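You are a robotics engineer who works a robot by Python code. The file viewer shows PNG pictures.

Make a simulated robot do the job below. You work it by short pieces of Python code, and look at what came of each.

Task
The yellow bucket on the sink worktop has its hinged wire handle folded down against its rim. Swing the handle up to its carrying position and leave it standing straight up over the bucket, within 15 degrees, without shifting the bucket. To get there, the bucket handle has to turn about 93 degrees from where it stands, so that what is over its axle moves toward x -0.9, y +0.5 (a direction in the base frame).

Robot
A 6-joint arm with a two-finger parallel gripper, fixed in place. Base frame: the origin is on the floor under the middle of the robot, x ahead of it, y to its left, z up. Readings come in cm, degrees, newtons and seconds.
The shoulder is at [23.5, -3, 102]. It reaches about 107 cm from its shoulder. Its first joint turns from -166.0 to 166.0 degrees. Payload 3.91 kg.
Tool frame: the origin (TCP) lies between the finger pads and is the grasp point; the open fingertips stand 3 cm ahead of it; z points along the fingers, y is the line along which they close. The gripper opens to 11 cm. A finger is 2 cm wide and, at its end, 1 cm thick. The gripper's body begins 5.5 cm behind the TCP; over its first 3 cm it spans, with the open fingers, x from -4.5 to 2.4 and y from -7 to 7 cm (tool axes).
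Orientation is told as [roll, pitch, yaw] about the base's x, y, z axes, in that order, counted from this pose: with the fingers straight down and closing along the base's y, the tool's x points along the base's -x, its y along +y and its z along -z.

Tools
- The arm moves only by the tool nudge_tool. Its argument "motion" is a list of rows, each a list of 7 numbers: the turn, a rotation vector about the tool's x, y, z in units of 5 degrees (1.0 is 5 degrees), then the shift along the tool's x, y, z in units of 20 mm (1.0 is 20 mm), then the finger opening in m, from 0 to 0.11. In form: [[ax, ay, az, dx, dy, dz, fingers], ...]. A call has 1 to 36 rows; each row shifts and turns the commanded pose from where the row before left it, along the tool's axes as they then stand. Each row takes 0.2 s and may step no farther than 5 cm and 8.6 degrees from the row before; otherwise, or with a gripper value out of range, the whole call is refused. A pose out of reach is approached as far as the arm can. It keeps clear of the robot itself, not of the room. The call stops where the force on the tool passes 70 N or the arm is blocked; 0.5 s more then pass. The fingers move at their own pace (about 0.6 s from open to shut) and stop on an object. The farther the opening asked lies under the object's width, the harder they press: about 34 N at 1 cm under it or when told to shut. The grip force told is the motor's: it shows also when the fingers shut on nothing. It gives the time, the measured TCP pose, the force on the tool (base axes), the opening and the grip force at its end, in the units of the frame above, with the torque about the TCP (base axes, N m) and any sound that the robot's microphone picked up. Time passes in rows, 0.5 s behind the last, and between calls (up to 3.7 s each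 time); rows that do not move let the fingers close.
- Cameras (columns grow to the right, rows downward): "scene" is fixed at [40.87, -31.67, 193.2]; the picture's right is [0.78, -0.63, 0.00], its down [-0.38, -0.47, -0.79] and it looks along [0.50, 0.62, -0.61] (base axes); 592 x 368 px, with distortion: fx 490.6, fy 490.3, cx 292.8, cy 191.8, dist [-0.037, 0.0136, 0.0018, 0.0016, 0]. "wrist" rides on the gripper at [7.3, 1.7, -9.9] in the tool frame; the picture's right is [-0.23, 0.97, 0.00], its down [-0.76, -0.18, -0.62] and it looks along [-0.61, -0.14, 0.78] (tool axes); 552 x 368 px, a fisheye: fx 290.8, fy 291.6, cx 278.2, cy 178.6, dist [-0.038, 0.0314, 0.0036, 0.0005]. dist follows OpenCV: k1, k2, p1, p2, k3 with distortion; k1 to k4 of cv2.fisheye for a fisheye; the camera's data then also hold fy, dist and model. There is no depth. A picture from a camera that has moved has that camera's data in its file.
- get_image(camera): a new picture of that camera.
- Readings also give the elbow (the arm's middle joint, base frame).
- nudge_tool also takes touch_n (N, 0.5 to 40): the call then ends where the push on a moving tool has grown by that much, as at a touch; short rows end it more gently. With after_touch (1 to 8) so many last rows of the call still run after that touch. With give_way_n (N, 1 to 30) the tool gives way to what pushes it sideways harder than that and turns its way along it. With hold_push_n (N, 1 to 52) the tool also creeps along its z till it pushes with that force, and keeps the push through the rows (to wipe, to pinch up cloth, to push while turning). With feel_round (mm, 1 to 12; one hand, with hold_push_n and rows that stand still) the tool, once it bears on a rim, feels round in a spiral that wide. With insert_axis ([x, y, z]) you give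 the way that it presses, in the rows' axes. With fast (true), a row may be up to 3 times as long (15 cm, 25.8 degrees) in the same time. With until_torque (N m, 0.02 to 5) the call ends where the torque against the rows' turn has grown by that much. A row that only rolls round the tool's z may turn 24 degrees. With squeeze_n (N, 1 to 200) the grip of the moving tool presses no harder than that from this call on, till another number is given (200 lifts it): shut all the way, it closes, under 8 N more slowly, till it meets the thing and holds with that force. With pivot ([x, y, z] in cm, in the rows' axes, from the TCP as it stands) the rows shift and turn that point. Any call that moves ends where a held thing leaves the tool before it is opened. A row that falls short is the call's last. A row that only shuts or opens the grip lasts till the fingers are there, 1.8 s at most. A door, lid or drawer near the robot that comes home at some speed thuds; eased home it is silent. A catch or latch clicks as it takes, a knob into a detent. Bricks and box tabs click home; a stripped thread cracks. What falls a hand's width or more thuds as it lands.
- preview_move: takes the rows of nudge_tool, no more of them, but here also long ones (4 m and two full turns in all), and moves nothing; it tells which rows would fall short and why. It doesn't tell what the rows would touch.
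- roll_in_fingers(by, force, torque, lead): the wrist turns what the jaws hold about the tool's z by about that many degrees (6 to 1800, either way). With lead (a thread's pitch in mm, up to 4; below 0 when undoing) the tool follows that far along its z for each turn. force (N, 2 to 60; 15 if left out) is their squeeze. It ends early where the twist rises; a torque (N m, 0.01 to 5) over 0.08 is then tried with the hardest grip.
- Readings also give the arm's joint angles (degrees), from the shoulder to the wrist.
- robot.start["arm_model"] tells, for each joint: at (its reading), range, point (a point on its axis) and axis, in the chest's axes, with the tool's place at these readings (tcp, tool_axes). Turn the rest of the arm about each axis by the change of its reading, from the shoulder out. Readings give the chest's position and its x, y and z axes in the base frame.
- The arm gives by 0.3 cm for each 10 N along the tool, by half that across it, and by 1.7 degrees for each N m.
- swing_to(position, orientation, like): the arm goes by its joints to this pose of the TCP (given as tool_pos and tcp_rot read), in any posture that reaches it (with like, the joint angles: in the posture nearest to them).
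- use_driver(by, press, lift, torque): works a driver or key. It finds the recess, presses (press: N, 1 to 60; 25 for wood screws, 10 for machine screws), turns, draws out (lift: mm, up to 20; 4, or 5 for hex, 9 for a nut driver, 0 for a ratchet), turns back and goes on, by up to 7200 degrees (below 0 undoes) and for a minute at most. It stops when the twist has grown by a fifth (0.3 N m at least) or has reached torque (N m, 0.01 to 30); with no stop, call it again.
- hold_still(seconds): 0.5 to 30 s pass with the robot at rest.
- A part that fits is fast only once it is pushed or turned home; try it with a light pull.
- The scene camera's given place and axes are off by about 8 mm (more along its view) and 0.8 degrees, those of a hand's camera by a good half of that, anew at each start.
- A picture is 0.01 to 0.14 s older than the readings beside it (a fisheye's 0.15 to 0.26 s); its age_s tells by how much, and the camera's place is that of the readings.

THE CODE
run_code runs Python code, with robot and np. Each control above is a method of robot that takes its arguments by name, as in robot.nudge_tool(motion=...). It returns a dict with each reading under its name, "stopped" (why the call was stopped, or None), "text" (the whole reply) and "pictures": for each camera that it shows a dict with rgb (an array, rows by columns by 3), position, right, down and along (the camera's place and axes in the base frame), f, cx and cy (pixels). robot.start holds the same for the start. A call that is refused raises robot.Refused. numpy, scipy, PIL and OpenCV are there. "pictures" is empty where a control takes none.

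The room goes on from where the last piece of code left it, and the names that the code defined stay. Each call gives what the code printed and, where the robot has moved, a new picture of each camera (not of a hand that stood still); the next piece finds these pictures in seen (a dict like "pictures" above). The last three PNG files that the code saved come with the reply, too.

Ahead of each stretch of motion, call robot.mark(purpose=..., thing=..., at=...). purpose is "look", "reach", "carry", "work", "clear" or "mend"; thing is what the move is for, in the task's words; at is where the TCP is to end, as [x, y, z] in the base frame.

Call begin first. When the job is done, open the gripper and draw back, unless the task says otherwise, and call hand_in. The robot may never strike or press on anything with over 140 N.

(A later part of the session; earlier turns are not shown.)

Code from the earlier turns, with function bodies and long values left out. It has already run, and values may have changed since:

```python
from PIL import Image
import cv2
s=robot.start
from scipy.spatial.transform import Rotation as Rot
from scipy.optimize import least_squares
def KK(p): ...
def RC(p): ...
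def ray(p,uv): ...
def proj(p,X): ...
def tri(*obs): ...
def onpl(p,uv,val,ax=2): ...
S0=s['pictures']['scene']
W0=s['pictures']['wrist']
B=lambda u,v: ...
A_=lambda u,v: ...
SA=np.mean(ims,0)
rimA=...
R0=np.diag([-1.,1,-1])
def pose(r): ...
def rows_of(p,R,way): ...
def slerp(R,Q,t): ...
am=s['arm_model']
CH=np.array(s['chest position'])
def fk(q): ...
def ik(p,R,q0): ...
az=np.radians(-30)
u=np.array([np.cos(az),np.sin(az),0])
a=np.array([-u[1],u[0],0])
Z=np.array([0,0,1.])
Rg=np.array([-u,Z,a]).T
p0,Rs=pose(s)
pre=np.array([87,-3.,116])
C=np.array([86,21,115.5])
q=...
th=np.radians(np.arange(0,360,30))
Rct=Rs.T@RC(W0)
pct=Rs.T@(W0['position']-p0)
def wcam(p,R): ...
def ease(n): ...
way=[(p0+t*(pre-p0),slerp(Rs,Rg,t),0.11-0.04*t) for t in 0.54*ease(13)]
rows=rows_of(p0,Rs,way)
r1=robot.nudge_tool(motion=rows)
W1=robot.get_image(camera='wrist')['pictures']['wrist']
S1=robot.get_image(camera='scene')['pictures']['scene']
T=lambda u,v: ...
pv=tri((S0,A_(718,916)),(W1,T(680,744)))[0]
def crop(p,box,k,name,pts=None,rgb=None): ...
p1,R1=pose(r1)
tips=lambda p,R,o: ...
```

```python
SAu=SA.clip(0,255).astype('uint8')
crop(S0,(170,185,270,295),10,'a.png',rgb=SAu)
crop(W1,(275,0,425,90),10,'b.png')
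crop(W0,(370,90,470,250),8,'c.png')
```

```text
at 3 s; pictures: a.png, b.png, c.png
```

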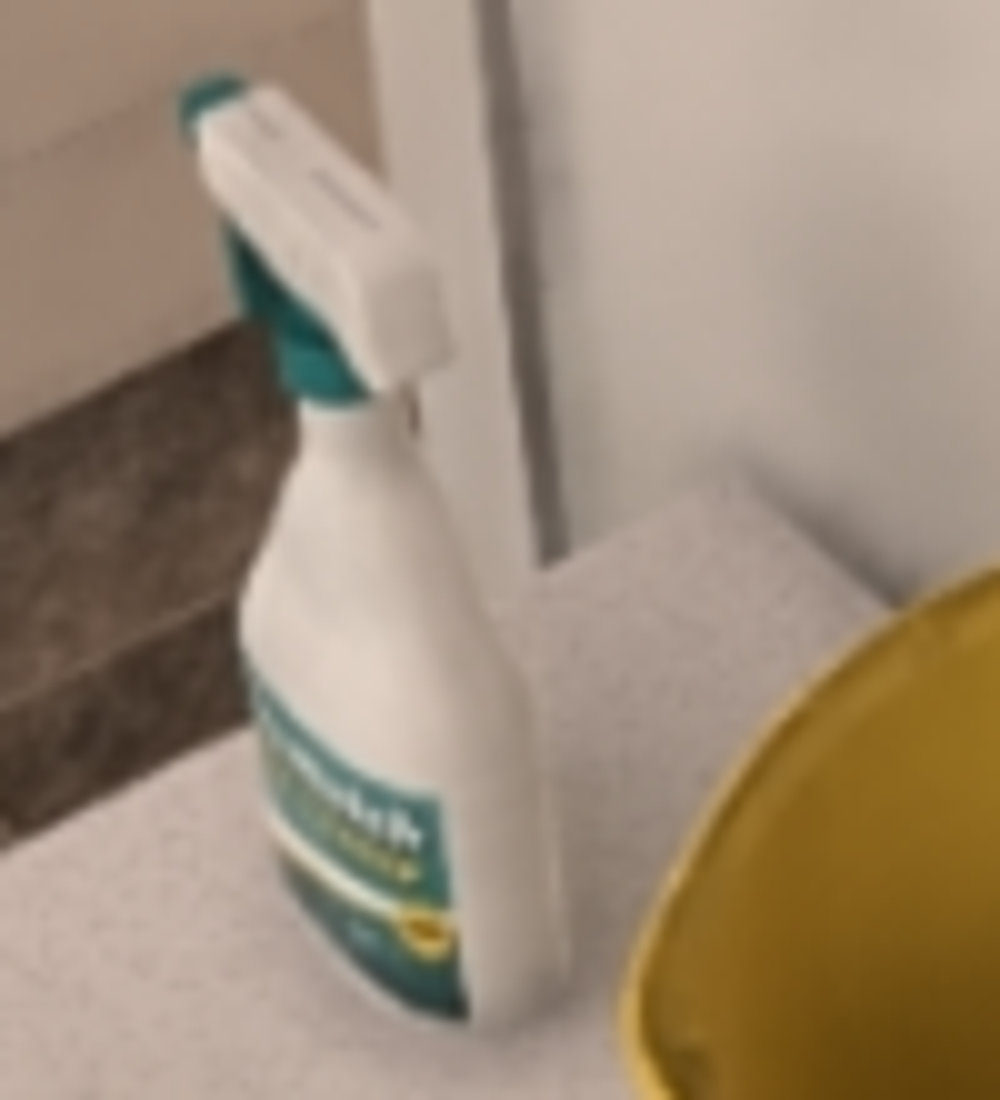

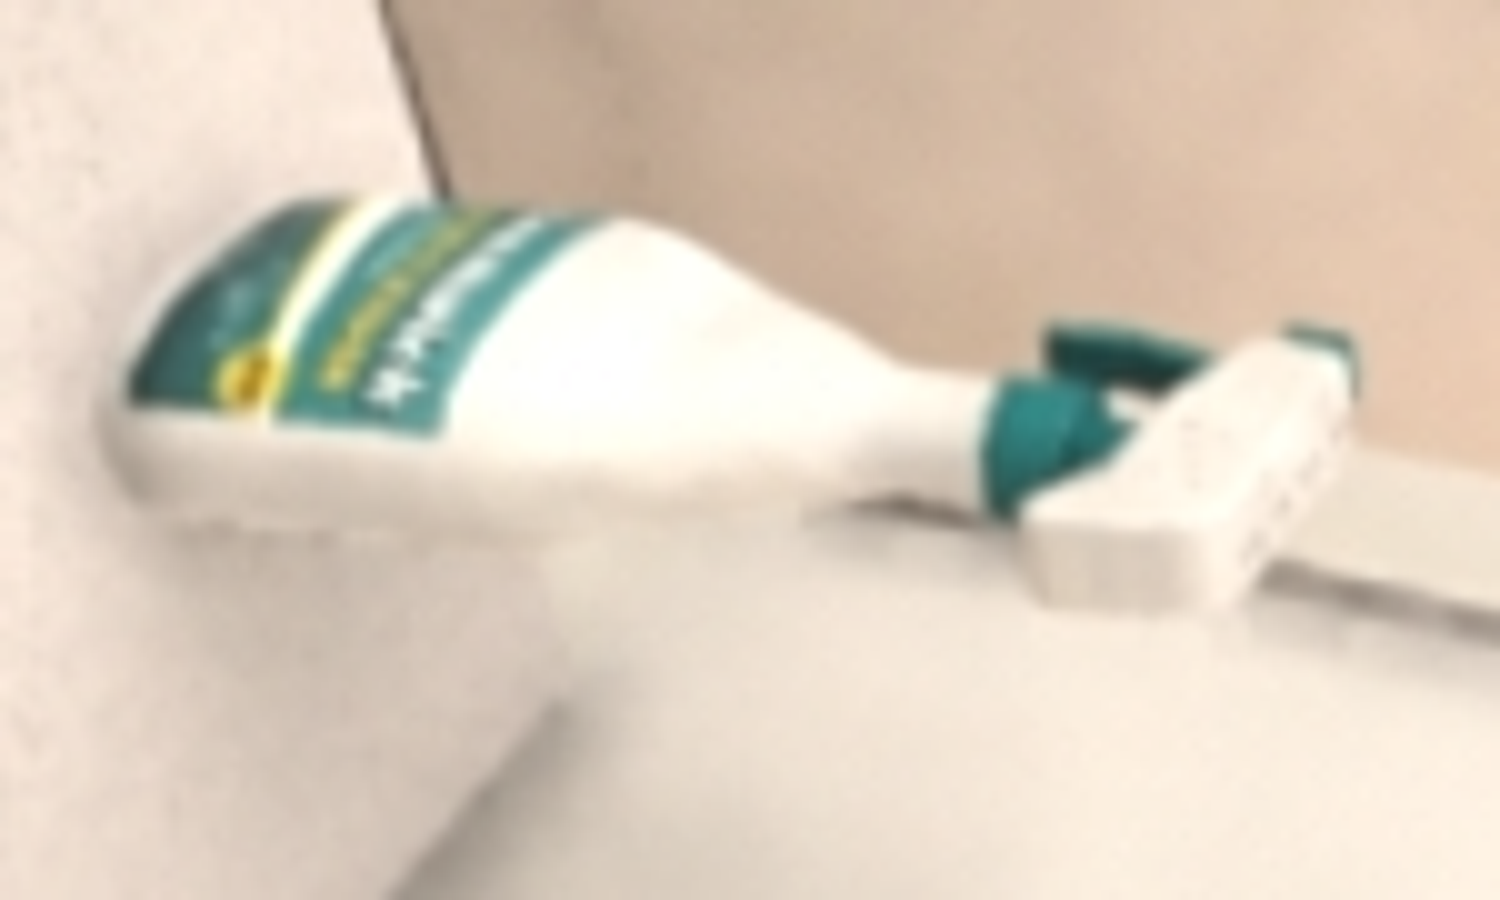

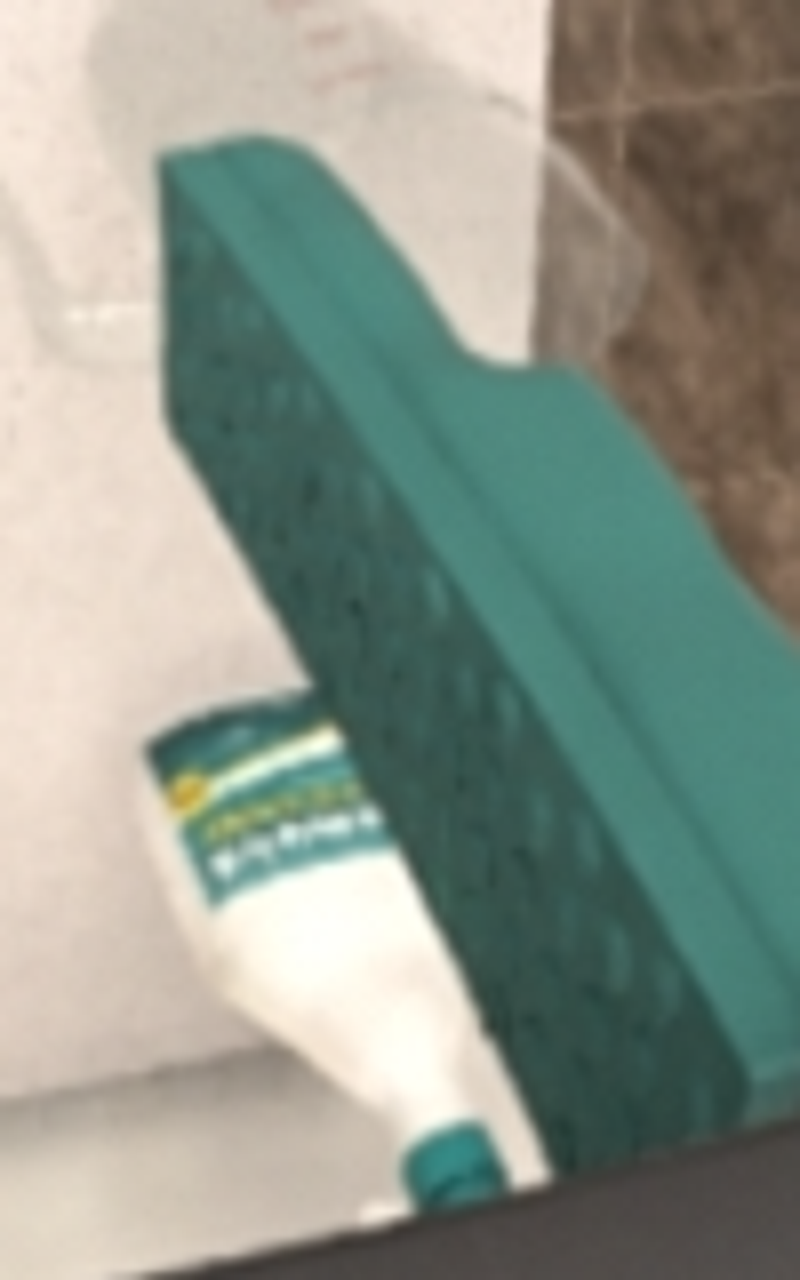

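```python
def cc(x0,y0,k): return lambda u,v:((u+.5)/k-.5+x0,(v+.5)/k-.5+y0)
Sb=cc(170,185,10);W1b=cc(275,0,10);W0b=cc(370,90,8);W1c=cc(120,80,4);Sc=cc(300,240,10)
V={'S':S0,'W0':W0,'W1':W1}
PT={'dot':{'S':Sb(427,932),'W1':W1b(250,380),'W0':W0b(188,795)},
'lab1':{'S':Sb(442,798),'W1':W1b(440,437),'W0':W0b(215,912)},
'lab0':{'S':Sb(470,1020),'W1':W1b(127,404),'W0':W0b(143,748)},
'rib':{'S':A_(457,955),'W1':W1c(390,398),'W0':B(633,606)},
'rib2':{'W1':W1c(657,74),'W0':B(778,586)},
'piv':{'S':Sc(175,1008),'W1':W1c(427,677)},
}
FT=[('W0',1,1,11.01,W0b(158,155)),('W0',-1,1,11.01,W0b(166,420)),('W0',1,-1,11.01,B(430,386)),('W0',-1,-1,11.01,B(465,455)),
('W1',1,1,8.81,W1c(994,131)),('W1',-1,1,8.81,W1c(1002,266)),('W1',1,-1,8.81,W1c(279,278)),('W1',-1,-1,8.81,W1c(334,392))]
# worktop edges: kind, view, px
LN=[('f','S',B(108,843)),('e','S',B(108,843)),('f','S',B(147,918)),('e','S',Sb(5,853)),('e','S',Sb(245,728)),('e','S',Sb(560,565)),('b','S',Sb(890,610)),('b','S',Sc(570,905)),('b','S',Sc(900,1190)),
('f','W0',B(1000,71)),('f','W0',B(500,170)),('f','W0',B(100,333)),('e','W0',W0b(550,20)),('e','W0',W0b(531,340)),('b','W0',W0b(10,1100)),('b','W0',W0b(260,1045)),('b','W0',B(560,627)),
('e','W1',W1b(380,10)),('e','W1',W1b(436,190)),('b','W1',W1b(390,890)),('b','W1',W1b(550,705)),('b','W1',W1c(335,595))]
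RIM=[('S',A_(*q)) for q in rimA[1:]]+[('W1',W1c(*q)) for q in [(925,165),(948,225),(954,290),(946,370),(926,450),(893,530),(850,610),(790,695),(470,650),(472,570),(485,500),(470,710)]]
def adj(name,x):
    p=V[name] if isinstance(name,str) else name
    d=x[0:6] if p['model']!='fisheye' else x[6:12]
    M=RC(p); q=dict(p); M2=M@Rot.from_rotvec(np.radians(d[3:])).as_matrix()
    q.update(position=p['position']+M@d[:3],right=M2[:,0],down=M2[:,1],along=M2[:,2]);return q
def toolof(p): 
    R=RC(p)@Rct.T; return p['position']-R@pct,R
TH=np.radians(np.arange(0,360,0.5));CIR=np.c_[np.cos(TH),np.sin(TH),0*TH]
def rimd(c,uv,cen,Rr):
    d=ray(c,uv);P=cen+Rr*CIR-c['position'];D=np.linalg.norm(np.cross(P,d),axis=1);i=D.argmin()
    X=onpl(c,uv,cen[2]);sg=1 if np.linalg.norm(X-cen)>Rr else -1
    return sg*D[i],np.linalg.norm(P[i])
def solve(extra=None,x0e=[],show=True):
    names=list(PT);n=len(names)
    x0=np.r_[np.zeros(12),[86,21,118,13.1,.4],[90,40,104,68,0],[3,1,0],np.concatenate([tri(*[(V[k],v) for k,v in PT[m].items()])[0] for m in names]),x0e]
    def f(x,show=False):
        c={k:adj(k,x) for k in V};o={}
        o['prior']=np.r_[x[:3]/[.6,.6,1.],x[3:6]/.6,x[6:9]/[.35,.35,.55],x[9:12]/.35,(x[22]-3)/.12,(x[23]-1)/.05,x[24]/.05,(x[16]-.4)/.1,x[21]/3]
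        for i,m in enumerate(names): o[m]=np.concatenate([(proj(c[k],x[25+3*i:28+3*i])-v)/.7 for k,v in PT[m].items()])
        r=[]
        for k,sx,sy,op,uv in FT:
            p,R=toolof(V[k]);r+=list((proj(c[k],p+R@np.array([sx*x[23],sy*(op/2+x[24]),x[22]]))-uv)/1.)
        o['ft']=np.array(r);r=[]
        Y=Rot.from_euler('z',x[21],degrees=True).as_matrix()
        for kind,k,uv in LN:
            P,D={'f':([x[18],0,x[17]],[0,1,0]),'b':([x[19],0,x[17]],[0,1,0]),'e':([0,x[20],x[17]],[1,0,0])}[kind]
            nn=np.cross(Y@P-c[k]['position'],Y@D);nn/=np.linalg.norm(nn);r.append(nn@ray(c[k],uv)*c[k]['f']/.8)
        o['ln']=np.array(r);r=[]
        for k,uv in RIM:
            d,L=rimd(c[k],uv,x[12:15],x[15]);r.append((d-x[16])/L*c[k]['f']/.9)
        o['rim']=np.array(r)
        if extra: o.update(extra(x,c,{m:x[25+3*i:28+3*i] for i,m in enumerate(names)},x[25+3*n:]))
        if show:
            for k,v in o.items(): print(k,v.round(1))
        return np.concatenate(list(o.values()))
    r=least_squares(f,x0,loss='soft_l1',f_scale=2,diff_step=None,x_scale=1.0,max_nfev=40);x=r.x;f(x,show)
    sd=np.sqrt(np.diag(np.linalg.inv(r.jac.T@r.jac)))
    print('scene',x[:6],sd[:6],'\nwrist',x[6:12],sd[6:12],'\nrim',x[12:17],sd[12:17],'\ntop',x[17:22],'fing',x[22:25])
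    for i,m in enumerate(names): print(m,x[25+3*i:28+3*i],sd[25+3*i:28+3*i])
    print('extra',x[25+3*n:],sd[25+3*n:])
    return x,{m:x[25+3*i:28+3*i] for i,m in enumerate(names)}
X,PP=solve()
```

```text
prior [ 1.5 -1.3 -0.4  0.7  1.4  1.1 -0.3 -1.5  1.2  0.6 -0.2  0.4 -0.2 -0.9
  0.6  0.9  0. ]
dot [ 0.2 -0.1  0.  -0.3 -0.1 -0. ]
lab1 [ 0.  -0.2 -0.1 -0.1 -0.1  0. ]
lab0 [-0.  -0.2 -0.3 -0.2  0.1  0.3]
rib [ 0.2 -0.9 -0.4 -0.3 -0.4  0.1]
rib2 [ 0.4  0.3 -0.3 -0.9]
piv [-0.1 -0.6 -0.4  0.1]
ft [ 0.1 -0.1  0.1  0.3 -0.4 -0.3  0.  -0.  -0.5 -0.  -0.  -0.1  0.4 -0.
  0.3  0.4]
ln [ 0.5  0.   0.8 -0.2 -0.1  0.2 -0.8  0.4  0.6 -0.4 -0.2 -0.9  0.2  0.4
  0.2 -0.1  0.3 -0.4 -0.4 -0.9 -0.5  0.4]
rim [ 0.   0.4  0.6  0.4  0.5  0.4 -0.1 -1.  -0.4  0.3  0.2 -0.3 -0.4  0.1
  0.1  0.   0.1  0.  -0.1 -1.4 -0.5  0.1  0.4  0.6  0.2 -0.   0.1 -1.1
  0.3  1.1  0.4]
scene [ 0.9  -0.78 -0.4   0.39  0.82  0.63] [0.54 0.45 0.61 0.24 0.26 0.26] 
wrist [-0.09 -0.52  0.66  0.22 -0.08  0.13] [0.06 0.09 0.15 0.15 0.19 0.16] 
rim [ 89.51  21.35 116.93  13.39   0.49] [0.34 0.19 0.2  0.17 0.1 ] 
top [ 90.73  41.9  104.56  67.05   0.01] fing [2.97 0.95 0.03]
dot [84.04 52.22 95.87] [0.37 0.39 0.37]
lab1 [ 84.71  51.66 100.98] [0.36 0.37 0.32]
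lab0 [84.56 51.56 92.58] [0.39 0.4  0.41]
rib [ 77.69  14.78 111.56] [0.32 0.12 0.27]
rib2 [ 77.22  28.27 112.  ] [0.29 0.2  0.24]
piv [ 82.17   9.01 115.43] [0.38 0.11 0.27]
extra [] []
at 3 s; pictures: none, as the robot has not moved
```

```python
Sa=adj('S',X);C=np.r_[X[12:14],PP['piv'][2]];a=C-PP['piv'];a/=np.linalg.norm(a);u=np.cross(a,Z);print(a,u)
def onplane(c,uv,P,n):
    d=ray(c,uv);return c['position']+d*((P-c['position'])@n)/(d@n)
def hf(ph):
    ph=np.radians(ph);return u*np.cos(ph)+Z*np.sin(ph),Z*np.cos(ph)-u*np.sin(ph)
wireS=[Sc(*q) for q in [(200,1017),(260,1006),(330,986),(400,958),(470,923),(540,878),(600,828),(650,765),(690,695),(711,620),(714,560)]]
e,n=hf(-3)
for q_ in wireS+[Sc(735,530),Sc(780,520),Sc(680,262)]:
    P=onplane(Sa,q_,C,n);d=P-C;print(P,round(d@e,2),round(d@a,2),round(np.linalg.norm(d),2),round(np.degrees(np.arctan2(d@e,-d@a))))
for m in('rib','rib2'):
    d=PP[m]-C;print(m,np.hypot(*d[:2]),np.degrees(np.arctan2(d@u,-d@a)))
d=onpl(Sa,Sc(478,975),111.7)-C;print('rib3',np.hypot(*d[:2]),np.degrees(np.arctan2(d@u,-d@a)))
print([onpl(Sa,B(*q),104.56,0) for q in [(897,70),(1253,195),(1137,640)]])
for d in(10,11,12,13): print('  ',d,[onpl(Sa,B(*q),104.56-d,0) for q in [(752,122),(1112,283),(1040,672),(747,468),(1060,693)]])
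for tp,t in(([79,-2,121],.8),([80,-2,120.5],.85),([80,0,120.5],.82)):
    w=adj(wcam(np.array(tp),slerp(Rs,Rg,t)),X);print(tp,proj(w,[PP['piv'],C+14.5*e-4.5*a,[93,0,133]]).round().tolist())
```

```text
[0.51 0.86 0.  ] [ 0.86 -0.51  0.  ]
[ 82.36   8.49 115.4 ] 0.43 -14.71 14.72 2
[ 83.44   7.97 115.34] 1.62 -14.61 14.7 6
[ 84.81   7.48 115.27] 3.06 -14.32 14.65 12
[ 86.34   7.12 115.19] 4.55 -13.86 14.59 18
[ 88.     6.87 115.11] 6.11 -13.22 14.57 25
[ 89.86   6.78 115.02] 7.75 -12.34 14.58 32
[ 91.68   6.91 114.94] 9.26 -11.3 14.61 39
[ 93.63   7.38 114.87] 10.7 -9.9 14.57 47
[ 95.61   8.12 114.8 ] 12.02 -8.25 14.58 56
[ 97.43   9.22 114.74] 13.02 -6.38 14.5 64
[ 98.69  10.31 114.72] 13.56 -4.8 14.38 71
[ 99.67  10.6  114.68] 14.24 -4.04 14.81 74
[100.65  10.21 114.63] 15.29 -3.89 15.77 76
[104.61  16.8  114.62] 15.33 3.81 15.79 104
rib 13.523314511039258 -30.20315239230507
rib2 14.100242600272873 -88.64311010206
rib3 13.804126095089762 29.537320395496607
[array([104.56,  25.2 , 166.07]), array([104.56,  -2.03, 166.13]), array([104.56,  -2.31, 132.09])]
   10 [array([ 94.56,  28.89, 163.71]), array([ 94.56,  -0.46, 163.37]), array([ 94.56,  -1.08, 134.5 ]), array([ 94.56,  29.09, 134.44]), array([ 94.56,  -2.86, 133.93])]
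   11 [array([ 93.56,  27.73, 164.28]), array([ 93.56,  -1.06, 163.95]), array([ 93.56,  -1.66, 135.63]), array([ 93.56,  27.93, 135.56]), array([ 93.56,  -3.41, 135.06])]
   12 [array([ 92.56,  26.58, 164.86]), array([ 92.56,  -1.66, 164.53]), array([ 92.56,  -2.25, 136.75]), array([ 92.56,  26.77, 136.69]), array([ 92.56,  -3.97, 136.2 ])]
   13 [array([ 91.56,  25.43, 165.43]), array([ 91.56,  -2.26, 165.11]), array([ 91.56,  -2.84, 137.88]), array([ 91.56,  25.62, 137.82]), array([ 91.56,  -4.52, 137.34])]
[79, -2, 121] [[250.0, 62.0], [296.0, 159.0], [462.0, 240.0]]
[80, -2, 120.5] [[238.0, 53.0], [287.0, 154.0], [465.0, 224.0]]
[80, 0, 120.5] [[239.0, 71.0], [291.0, 169.0], [469.0, 256.0]]
at 3 s; pictures: none, as the robot has not moved
```

```python
def gR(ph,yaw):
    e,n=hf(ph);y=np.radians(yaw);z=a*np.cos(y)-e*np.sin(y);return np.array([np.cross(n,z),n,z]).T
Rg=gR(-3,7);print(Rg)
p2=np.array([81,-0.5,120.3]);R2=slerp(R1,Rg,0.58);ctl=np.array([72,4,124.5])
way=[((1-t)**2*p1+2*t*(1-t)*ctl+t*t*p2,slerp(R1,R2,t),0.088-0.018*t) for t in ease(9)]
w=adj(wcam(p2,R2),X);print(proj(w,[PP['piv'],C+14.5*e-4.5*a,[93,-2,136]]).round().tolist(),p2-20.5*R2[:,2])
rows=rows_of(p1,R1,way);print(robot.preview_move(motion=rows)['text'])
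robot.mark(purpose='reach',thing='bucket handle',at=p2.tolist())
r2=robot.nudge_tool(motion=rows);print(r2['text'])
def snap(n=4):
    out=[]
    for cam in('wrist','scene'):
        L=[robot.get_image(camera=cam)['pictures'][cam] for i in range(n)];d=dict(L[-1]);d['rgb']=np.mean([l['rgb'] for l in L],0).round().astype('uint8');out.append(d)
    return out
W2,S2=snap()
crop(W2,(0,0,552,368),3,'a.png');crop(S2,(200,240,440,368),6,'b.png')
```

```text
[[-0.91  0.04  0.4 ]
 [ 0.4  -0.03  0.92]
 [ 0.05  1.    0.01]]
[[243.0, 65.0], [298.0, 175.0], [517.0, 281.0]] [ 73.7  -18.7  126.28]
every row is in reach
time_s: 5.4
tool_pos: [81.03, -0.61, 120.26]
tcp_rot: [72.9, -1.9, -21.5]
contact_force: [0.8, 0.1, -0.6]
moment: [-0.01, 0.0, 0.05]
opening: 7.12
gripper_force: 0.1
joint angles: [17.4, 11.8, 0.0, 106.9, 77.1, 77.9, -28.5]
elbow: [35.74, -6.61, 143.05]
joints allow a turn about the tool's z of: [200.0, -140.0]
chest position: [23.48, -0.01, 102.05]
chest axes: [[1.0, 0.0, -0.0001], [0.0, 1.0, 0.0], [0.0001, 0.0, 1.0]]
at 5 s; pictures: scene, wrist, a.png, b.png
```

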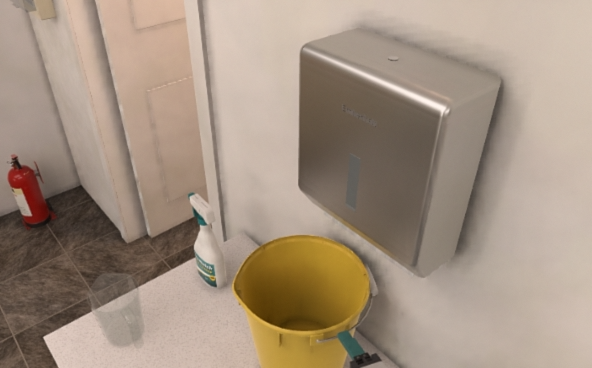

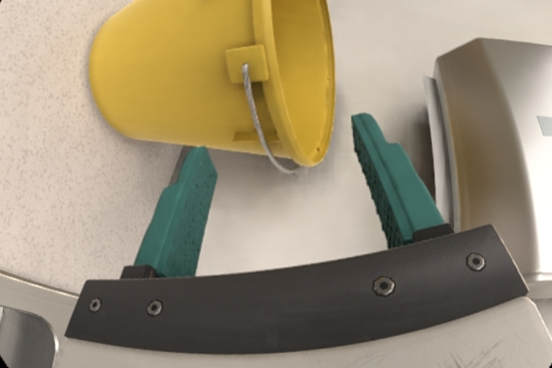

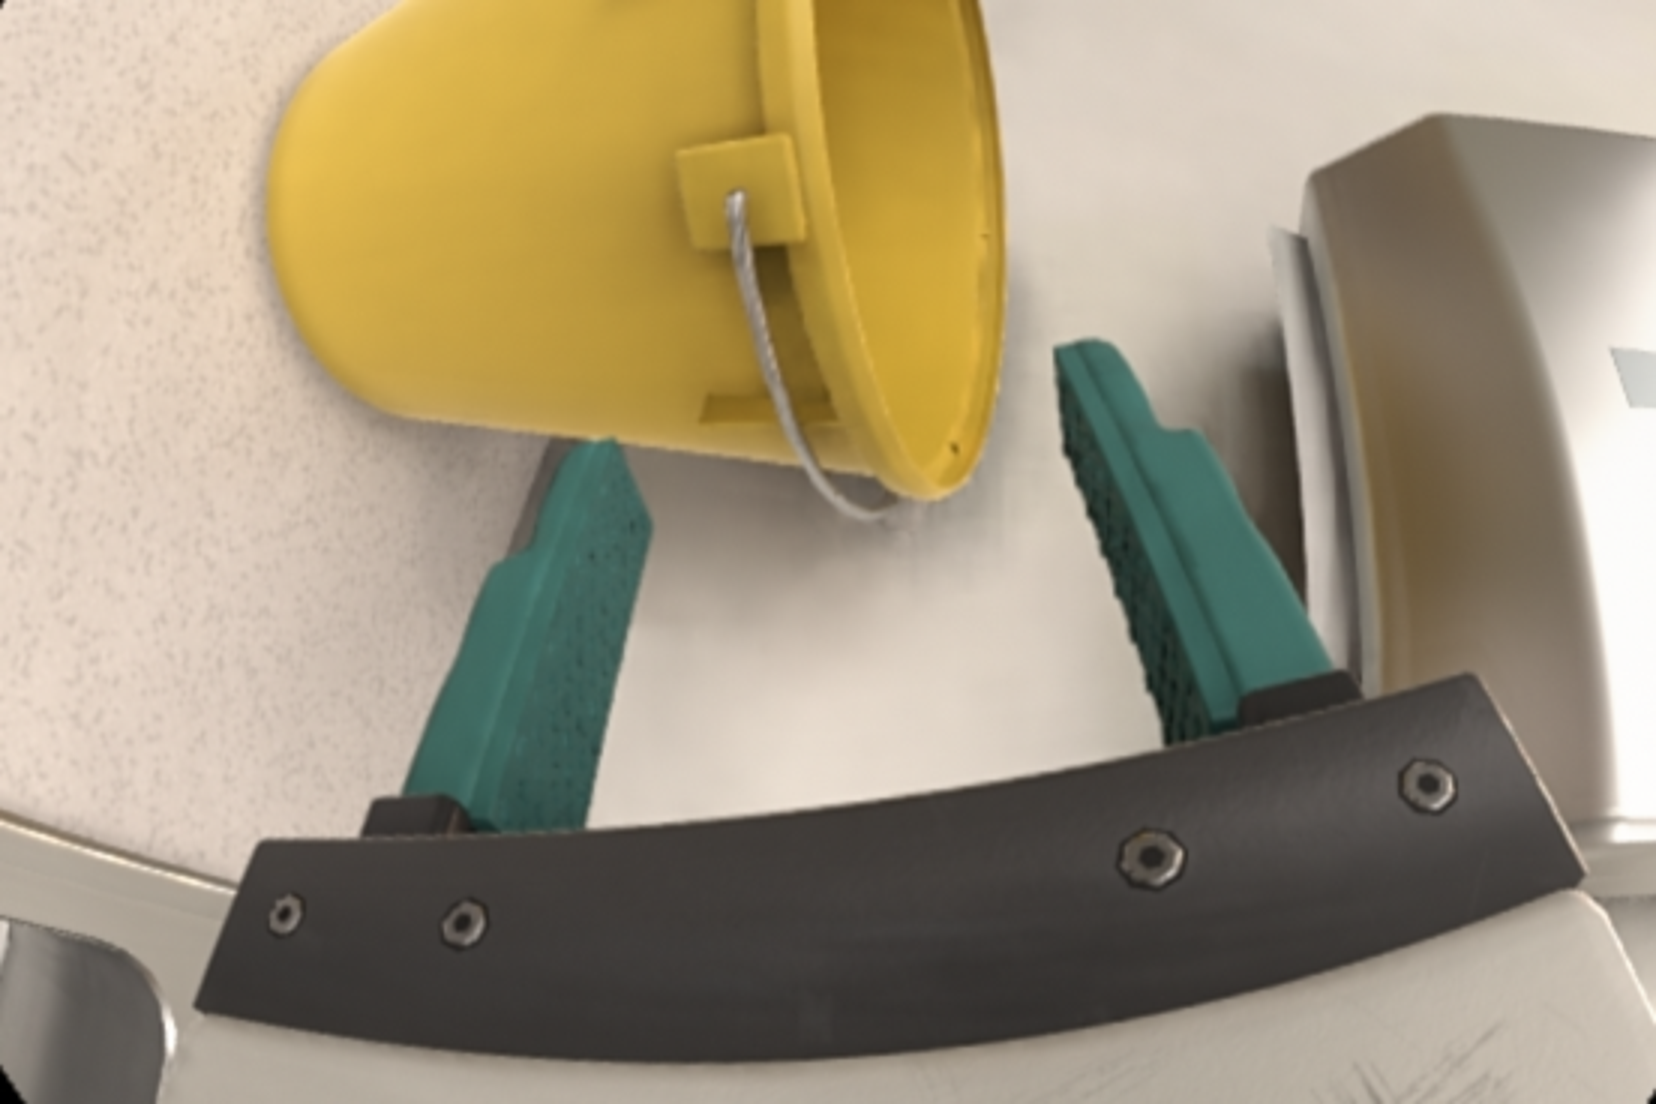

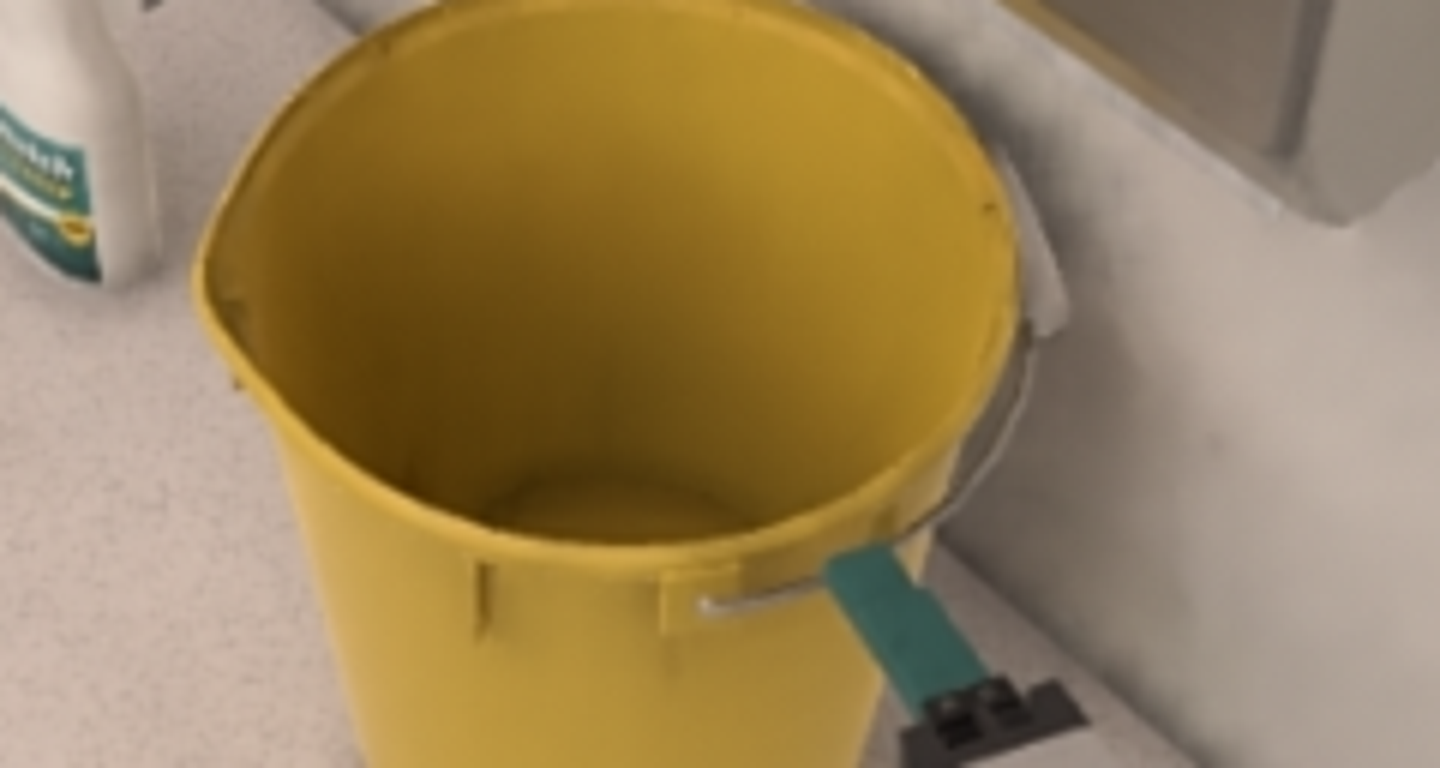

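```python
V['W2']=W2;Sd=cc(200,240,6)
PT['piv']['W2']=T(736,201)
PT['lugTL']={'S':Sc(110,960),'W2':T(788,134),'W1':W1c(467,662)}
PT['lugTR']={'S':Sc(232,946),'W2':T(805,238)}
PT['lugBL']={'S':Sc(104,1056),'W2':T(677,152)}
PT['rib3']={'S':Sc(478,978),'W2':T(699,422)}
PT['spot']={'S':Sd(988,207),'W2':T(954,448)}
FT+=[('W2',1,1,7.12,T(1054,347)),('W2',1,-1,7.12,T(614,438)),('W2',-1,-1,7.12,T(654,523))]
RIM+=[('W2',T(*q)) for q in [(981,20),(996,100),(1004,200),(1005,300),(997,400),(975,470),(935,500)]]
wire={'S':wireS[1:-1],'W2':[T(*q) for q in [(743,260),(757,320),(775,385),(797,440),(820,482),(848,508)]]}
SF=[('W2',1,1,7.12,Sd(828,557)),('W2',-1,1,7.12,Sd(886,541))]
def ex(x,c,P,e_):
    Cc=np.r_[x[12:14],P['piv'][2]];aa=Cc-P['piv'];aa/=np.linalg.norm(aa);uu=np.cross(aa,Z);ph=np.radians(e_[1]);ee=uu*np.cos(ph)+Z*np.sin(ph);nn=np.cross(ee,aa)
    t=np.radians(np.arange(0,85,.1));Wp=Cc+e_[0]*(-np.outer(np.cos(t),aa))+e_[2]*np.outer(np.sin(t),ee);r=[]
    for k,L in wire.items():
        pp=proj(c[k],Wp)
        for uv in L:
            i=min(np.linalg.norm(pp-uv,axis=1).argmin(),len(pp)-2);d=pp[i+1]-pp[i];d/=np.linalg.norm(d);v=uv-pp[i];r.append((d[0]*v[1]-d[1]*v[0])/.8)
    r2_=[]
    for k,sx,sy,op,uv in SF:
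        p,R=toolof(V[k]);r2_+=list((proj(c['S'],p+R@np.array([sx*.85,sy*(op/2+.7),2.9]))-uv)/1.)
    return {'wire':np.array(r),'sf':np.array(r2_)}
X,PP=solve(ex,[14.6,-3,14.6])
Sa=adj('S',X);Wa=adj('W2',X)
C=np.r_[X[12:14],PP['piv'][2]];a=C-PP['piv'];a/=np.linalg.norm(a);u=np.cross(a,Z);print(C,a,u)
print('far corner',tri((Sa,B(747,468)),(Wa,T(1440,113))))
print('window',tri((Sa,B(864,512)),(Wa,T(1610,348))),tri((Sa,B(889,526)),(Wa,T(1629,406))))
for y in (24.5,25.2): print([onpl(Wa,T(*q),y,1) for q in [(1440,113),(1308,178)]])
print('towel',[onpl(Wa,T(1270,226),y,1) for y in (21,22,23)],[onpl(Wa,T(1305,590),x,0) for x in (96,98,100)])
print('low edge',[onpl(Sa,B(1060,693),y,1) for y in (-2,-1.5)])
```

```text
prior [ 1.8 -1.  -0.3  0.8  1.1  1.  -0.3 -1.3  0.9  0.8 -0.2  0.3 -0.4 -0.8
  1.7  0.9  0. ]
dot [ 0.2 -0.1  0.1 -0.1 -0.1 -0.1]
lab1 [-0.  -0.2 -0.   0.  -0.1 -0.1]
lab0 [-0.  -0.1 -0.2 -0.1  0.   0.2]
rib [ 0.3 -0.6 -0.2 -0.3 -0.5 -0. ]
rib2 [ 0.5  0.3 -0.3 -1.1]
piv [ 0.8 -0.4 -0.   0.6  0.  -0.6]
lugTL [-0.1 -1.3  0.1 -0.  -0.8  0. ]
lugTR [ 0.9 -0.1 -0.1 -0.3]
lugBL [ 0.6 -0.2 -0.1 -0.2]
rib3 [-0.5 -0.1 -0.   0.2]
spot [ 0.  0.  0. -0.]
ft [-0.   0.  -0.1  0.2 -0.  -0.4  0.2 -0.2 -0.3  0.1  0.1 -0.3  0.5  0.
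  0.3  0.2 -0.2 -0.   0.3 -0.1 -0.1  1. ]
ln [ 0.6  0.3  1.  -0.2 -0.2  0.  -1.   0.4  0.7 -0.4 -0.3 -1.   0.2  0.4
  0.3 -0.1  0.3 -0.5 -0.5 -0.9 -0.5  0.4]
rim [-0.   0.4  0.7  0.4  0.6  0.5 -0.1 -1.  -0.5  0.3  0.1 -0.4 -0.4  0.
 -0.  -0.1 -0.1 -0.2 -0.4 -1.4 -0.4  0.2  0.5  0.7  0.2  0.   0.1 -0.9
  0.5  1.3  0.7 -0.7  0.  -0.3 -0.2  0.6  0.4 -0.4]
wire [ 0.5  0.3 -0.  -0.1  0.1  0.4  0.2  0.3 -0.2 -0.4 -0.5  0.   0.1  0.4
 -0.5]
sf [-0.4  1.  -1.1  0.9]
scene [ 1.09 -0.58 -0.29  0.49  0.68  0.57] [0.41 0.39 0.43 0.21 0.21 0.24] 
wrist [-0.1  -0.47  0.48  0.28 -0.07  0.12] [0.04 0.08 0.13 0.12 0.14 0.13] 
rim [ 89.41  21.33 117.01  13.39   0.49] [0.1  0.13 0.13 0.14 0.1 ] 
top [ 90.66  41.84 104.62  67.18   0.04] fing [2.96 0.96 0.09]
dot [83.97 52.3  95.87] [0.28 0.33 0.34]
lab1 [ 84.64  51.73 101.  ] [0.27 0.3  0.3 ]
lab0 [84.5  51.64 92.58] [0.29 0.34 0.37]
rib [ 77.68  14.76 111.56] [0.2  0.11 0.21]
rib2 [ 77.19  28.29 112.  ] [0.24 0.18 0.23]
piv [ 82.23   8.92 115.46] [0.11 0.1  0.07]
lugTL [ 81.32   9.97 116.81] [0.11 0.11 0.08]
lugTR [ 83.2    8.44 116.94] [0.18 0.2  0.12]
lugBL [ 81.06   9.63 114.18] [0.17 0.24 0.18]
rib3 [ 89.06   7.56 111.82] [0.28 0.21 0.22]
spot [100.87  14.57 116.31] [0.28 0.21 0.15]
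extra [14.56 -2.63 14.49] [0.18 0.8  0.17]
[ 89.41  21.33 115.46] [0.5  0.87 0.  ] [ 0.87 -0.5   0.  ]
far corner (array([ 91.61,  25.68, 137.72]), [0.04, 0.04])
window (array([ 91.7 ,  13.27, 140.86]), [0.03, 0.03]) (array([ 91.86,  11.04, 140.92]), [0.01, 0.01])
[array([ 90.89,  24.5 , 137.23]), array([ 94.65,  24.5 , 131.87])]
[array([ 91.35,  25.2 , 137.53]), array([ 95.21,  25.2 , 132.05])]
towel [array([ 94.39,  21.  , 129.65]), array([ 95.27,  22.  , 129.85]), array([ 96.16,  23.  , 130.06])] [array([ 96.  ,   6.33, 129.66]), array([ 98.  ,   7.28, 130.1 ]), array([100.  ,   8.22, 130.53])]
low edge [array([ 96.03,  -2.  , 132.23]), array([ 96.92,  -1.5 , 131.21])]
at 5 s; pictures: none, as the robot has not moved
```

```python
def gP(ph,rho,bt,yaw,off=0):
    e,n=hf(ph);R=gR(ph,yaw);return C+rho*e+bt*a+off*n-3*R[:,2],R
pg,Rg=gP(-2.8,15.3,-2.4,7)
pc,Rc=pose(r2);p3=pg-4.5*Rg[:,2];ctl=np.array([94.5,-2.5,115.3]);print(pg,p3)
way=[((1-t)**2*pc+2*t*(1-t)*ctl+t*t*p3,slerp(Rc,Rg,min(1,t*1.15)),0.07-0.028*min(1,t*1.3)) for t in ease(11)]
for p,R,g in way: print(p,round(np.hypot(*(p+R@[1,0,3]-C)[:2]),1),round(np.hypot(*(p+R@pct-C)[:2]),1),round((p+R@[-4.5,0,-5.5])[0],1),p-20.5*R[:,2])
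rows=rows_of(pc,Rc,way);print(robot.preview_move(motion=rows)['text'])
robot.mark(purpose='reach',thing='bucket handle',at=p3.tolist())
r3=robot.nudge_tool(motion=rows);print(r3['text'])
W3,S3=snap()
crop(W3,(0,0,552,368),3,'a.png');crop(S3,(290,240,450,368),8,'b.png')
```

```text
[100.26   8.84 114.69] [ 98.5    4.7  114.67]
[ 82.54  -0.8  119.71] 20.2 32.6 84.7 [ 75.12 -19.06 125.34]
[ 84.48  -0.95 119.  ] 19.8 31.8 86.7 [ 77.   -19.35 124.1 ]
[ 86.67  -1.   118.23] 19.4 31.0 88.8 [ 79.11 -19.53 122.67]
[ 88.93  -0.86 117.44] 19.1 30.1 91.0 [ 81.29 -19.52 121.15]
[ 91.11  -0.5  116.71] 18.8 29.1 93.2 [ 83.38 -19.26 119.64]
[ 93.09   0.1  116.08] 18.5 28.1 95.1 [ 85.28 -18.73 118.19]
[ 94.8    0.92 115.57] 18.2 27.0 96.8 [ 86.9  -17.95 116.89]
[ 96.19   1.9  115.18] 17.7 25.9 98.2 [ 88.22 -16.98 115.75]
[ 97.25   2.93 114.92] 17.3 24.8 99.2 [ 89.23 -15.93 114.82]
[ 98.01   3.91 114.75] 16.8 23.7 100.0 [ 89.98 -14.95 114.63]
[ 98.5    4.7  114.67] 16.4 22.9 100.5 [ 90.47 -14.16 114.55]
every row is in reach
time_s: 8.0
tool_pos: [98.49, 4.72, 114.88]
tcp_rot: [90.5, 3.1, -23.0]
contact_force: [-0.5, -0.3, -0.2]
moment: [0.01, -0.01, 0.01]
opening: 4.2
gripper_force: 0.1
joint angles: [9.4, 37.0, 0.0, 84.9, 97.7, 78.7, -29.6]
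elbow: [52.33, -7.72, 133.99]
joints allow a turn about the tool's z of: [200.0, -140.0]
chest position: [23.49, -0.01, 102.05]
chest axes: [[1.0, 0.0, -0.0001], [0.0, 1.0, 0.0], [0.0001, 0.0, 1.0]]
at 8 s; pictures: scene, wrist, a.png, b.png
```

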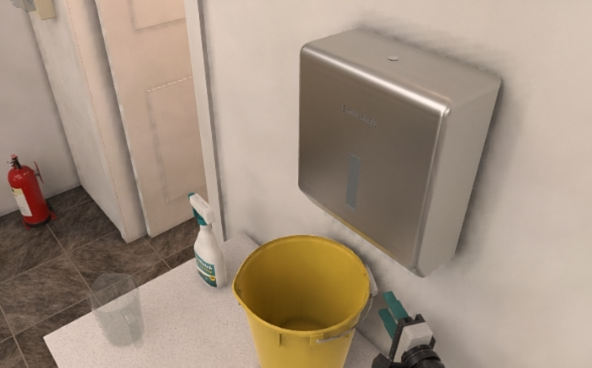

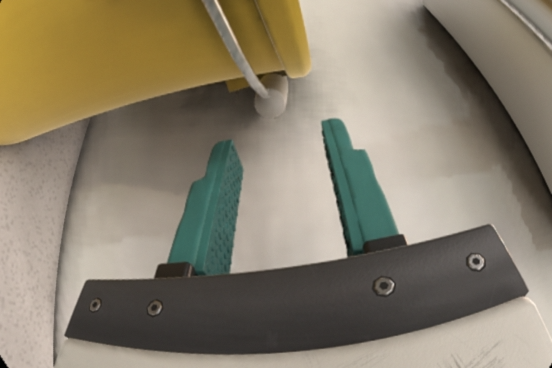

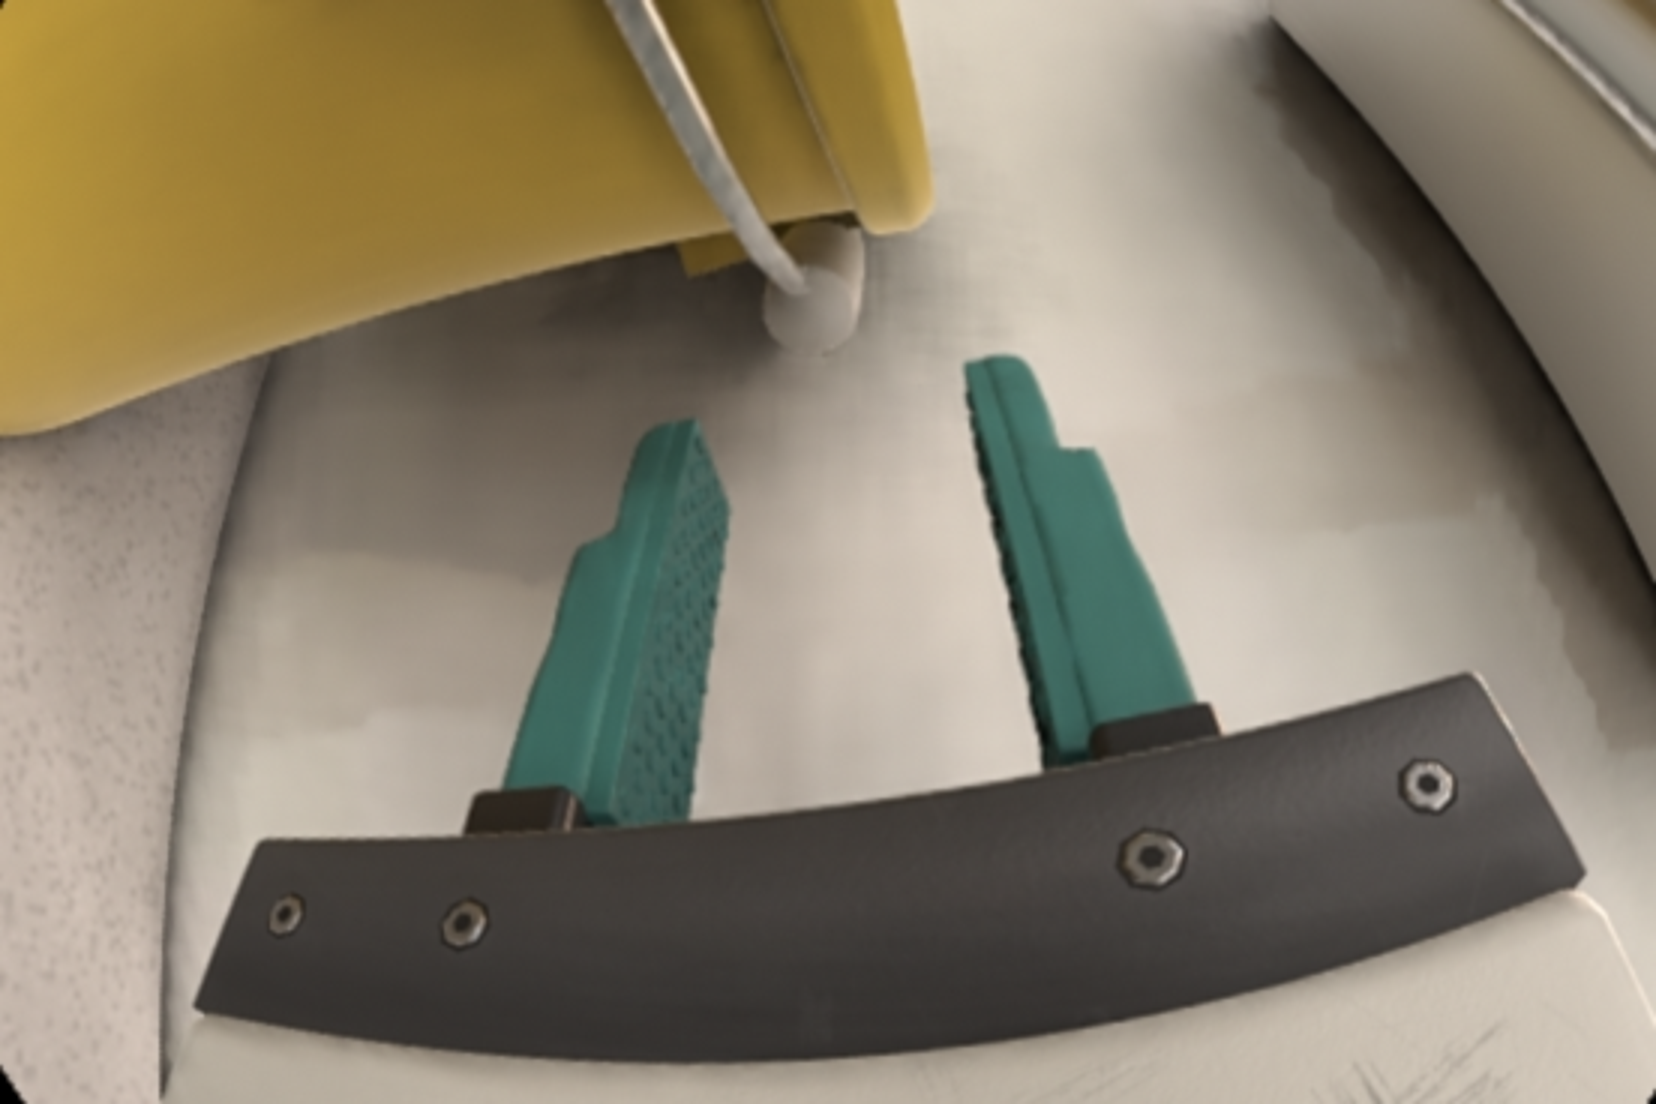

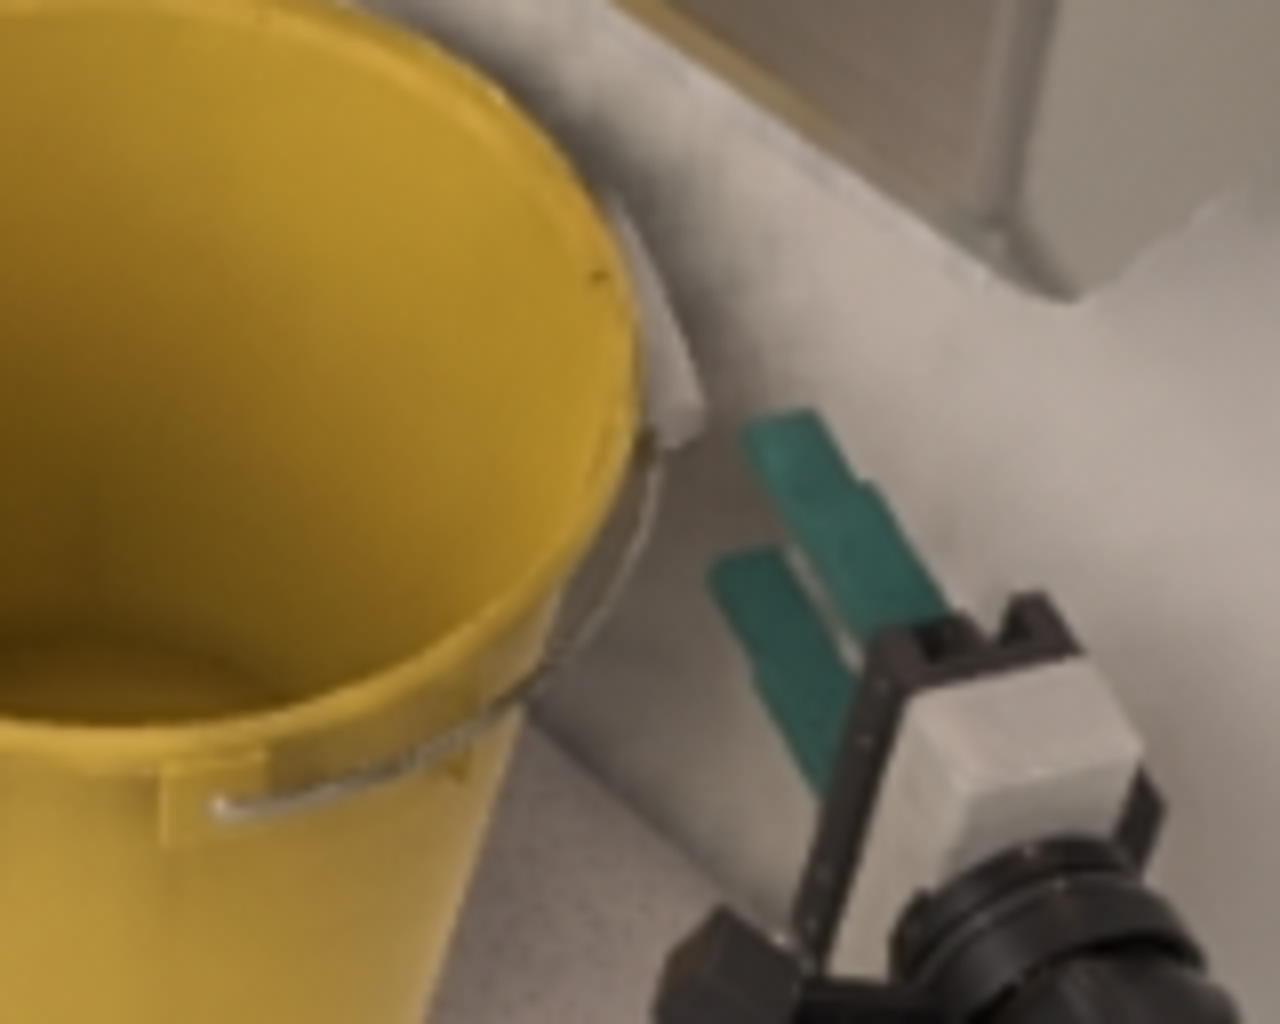

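```python
V['W3']=W3;Se=cc(290,240,8)
PT['gend']={'S':Se(678,423),'W3':T(809,311)}
FT+=[('W3',1,1,4.2,T(964,363)),('W3',1,-1,4.2,T(697,418)),('W3',-1,-1,4.2,T(731,505))]
wire['W3']=[T(*q) for q in [(634,10),(668,80),(708,160),(748,225),(780,270)]]
RIM+=[('W3',T(*q)) for q in [(902,20),(922,120),(933,190),(925,222)]]
SF+=[('W3',1,1,4.2,Se(745,422)),('W3',-1,1,4.2,Se(812,407))]
X,PP=solve(ex,[14.6,-3,14.6],show=False)
Sa=adj('S',X);Wa=adj('W3',X)
C=np.r_[X[12:14],PP['piv'][2]];a=C-PP['piv'];a/=np.linalg.norm(a);u=np.cross(a,Z);print(C,a,u)
def hc(P): d=P-C;return np.array([np.hypot(d@u,d[2]),d@a,np.degrees(np.arctan2(d[2],d@u))])
print('grip end',hc(PP['gend']),'dia',np.linalg.norm(PP['gend']-Wa['position'])*np.linalg.norm(ray(Wa,T(763,318))-ray(Wa,T(857,305))))
for q_ in [(905,232),(875,234),(930,210),(850,213)]:
    d=ray(Wa,T(*q_));o=Wa['position']-C;t=-(o[:2]@d[:2])/(d[:2]@d[:2]);P=o+t*d;print('rim tangent',np.hypot(*P[:2]),P[2],hc(P+C))
print('rib90',hc(onplane(Wa,T(688,276),C,a)),onplane(Wa,T(688,276),C,a)-C)
print('towel corner',tri((adj('W2',X),T(1270,226)),(Wa,T(1270,14))))
print('towel edge',[onpl(Wa,T(*q),129.8) for q in [(1400,160),(1530,350),(1650,570)]])
pc,Rc=pose(r3);print('cam in tool',Rc.T@(Wa['position']-pc))
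for q_ in [(722,907),(668,975),(808,965),(655,1015)]: print('housing',[Rc.T@(onplane(Sa,Se(*q_),pc+y*Rc[:,1],Rc[:,1])-pc) for y in (.5,3.3)])
for q_ in [(1146,765),(1165,805),(1145,870)]: print('lump',[Rc.T@(onplane(Sa,Se(*q_),pc+x*Rc[:,0],Rc[:,0])-pc) for x in (-4.5,)])
```

```text
scene [ 1.21 -0.73 -0.01  0.34  0.61  0.57] [0.37 0.36 0.35 0.19 0.2  0.2 ] 
wrist [-0.05 -0.44  0.48  0.31 -0.24  0.06] [0.03 0.08 0.12 0.13 0.1  0.11] 
rim [ 89.38  21.31 116.92  13.37   0.47] [0.13 0.11 0.09 0.12 0.09] 
top [ 90.6   41.81 104.49  66.96   0.05] fing [2.94 0.95 0.08]
dot [83.82 52.07 95.89] [0.29 0.3  0.34]
lab1 [ 84.5   51.52 100.99] [0.28 0.28 0.3 ]
lab0 [84.34 51.41 92.61] [0.3  0.31 0.37]
rib [ 77.6   14.68 111.6 ] [0.19 0.1  0.2 ]
rib2 [ 77.07  28.17 112.04] [0.24 0.16 0.23]
piv [ 82.21   8.88 115.45] [0.11 0.1  0.07]
lugTL [ 81.3    9.94 116.8 ] [0.11 0.1  0.07]
lugTR [ 83.18   8.4  116.93] [0.18 0.19 0.12]
lugBL [ 81.05   9.6  114.18] [0.18 0.24 0.18]
rib3 [ 89.01   7.52 111.81] [0.27 0.2  0.22]
spot [100.78  14.52 116.26] [0.27 0.2  0.14]
gend [ 99.76  10.6  114.57] [0.19 0.18 0.06]
extra [14.49 -3.48 14.44] [0.14 0.38 0.12]
[ 89.38  21.31 115.45] [0.5  0.87 0.  ] [ 0.87 -0.5   0.  ]
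grip end [14.36 -4.09 -3.52] dia 1.7788578483225366
rim tangent 13.885548092514957 1.2362860133912823 [13.65 -2.81  5.19]
rim tangent 13.77355077054464 0.6513089074978747 [13.52 -2.7   2.76]
rim tangent 13.5773827177626 1.8353737679215743 [13.47 -2.51  7.83]
rim tangent 13.226261724070735 0.26367283365468475 [13.05 -2.19  1.16]
rib90 [ 14.31  -0.   -15.98] [11.91 -6.88 -3.94]
towel corner (array([105.  ,  29.95, 132.66]), [2.28, 2.28])
towel edge [array([102.26,  14.11, 129.8 ]), array([102.39,   7.81, 129.8 ]), array([102.33,   2.33, 129.8 ])]
cam in tool [ 7.38  1.6  -9.23]
housing [array([ 6.66,  0.5 , -8.68]), array([  7.94,   3.3 , -10.38])]
housing [array([  8.63,   0.5 , -10.02]), array([  9.84,   3.3 , -11.67])]
housing [array([  5.4 ,   0.5 , -10.61]), array([  6.72,   3.3 , -12.24])]
housing [array([  9.35,   0.5 , -10.9 ]), array([ 10.53,   3.3 , -12.52])]
lump [array([-4.5 ,  1.4 , -8.22])]
lump [array([-4.5 ,  1.17, -9.22])]
lump [array([-4.5 , -1.2 , -9.34])]
at 8 s; pictures: none, as the robot has not moved
```

```python
pg,Rg=gP(-3.5,15.1,-2.6,7);pc,Rc=pose(r3);print(pg)
ts=ease(6)
way=[(pc+t*(pg-pc),slerp(Rc,Rg,t),g) for t,g in zip(ts,[.042,.038,.034,.030,.030,.030])]+[(pg,Rg,.022)]
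robot.mark(purpose='reach',thing='bucket handle',at=pg.tolist())
r4=robot.nudge_tool(motion=rows_of(pc,Rc,way),squeeze_n=4);print(r4['text'])
W4,S4=snap();pc,Rc=pose(r4);print('tip corners',hc(pc+Rc@[.95,0,2.95]),hc(pc+Rc@[-.95,0,2.95]))
crop(W4,(0,0,552,368),3,'a.png',proj(adj(W4,X),[PP['gend']]));crop(S4,(290,240,450,368),8,'b.png')
```

```text
[ 99.96   8.76 114.51]
time_s: 10.2
tool_pos: [100.06, 8.69, 114.52]
tcp_rot: [90.5, 3.1, -23.0]
contact_force: [-0.5, -0.5, 0.7]
moment: [0.0, 0.0, 0.02]
opening: 2.33
gripper_force: 0.0
joint angles: [5.9, 38.5, 0.0, 82.7, 99.4, 75.8, -29.3]
elbow: [53.17, -6.01, 133.49]
joints allow a turn about the tool's z of: [200.0, -140.0]
chest position: [23.49, -0.01, 102.05]
chest axes: [[1.0, 0.0, -0.0001], [0.0, 1.0, 0.0], [0.0001, 0.0, 1.0]]
tip corners [14.28 -2.78 -3.43] [16.17 -2.55 -3.4 ]
at 10 s; pictures: scene, wrist, a.png, b.png
```

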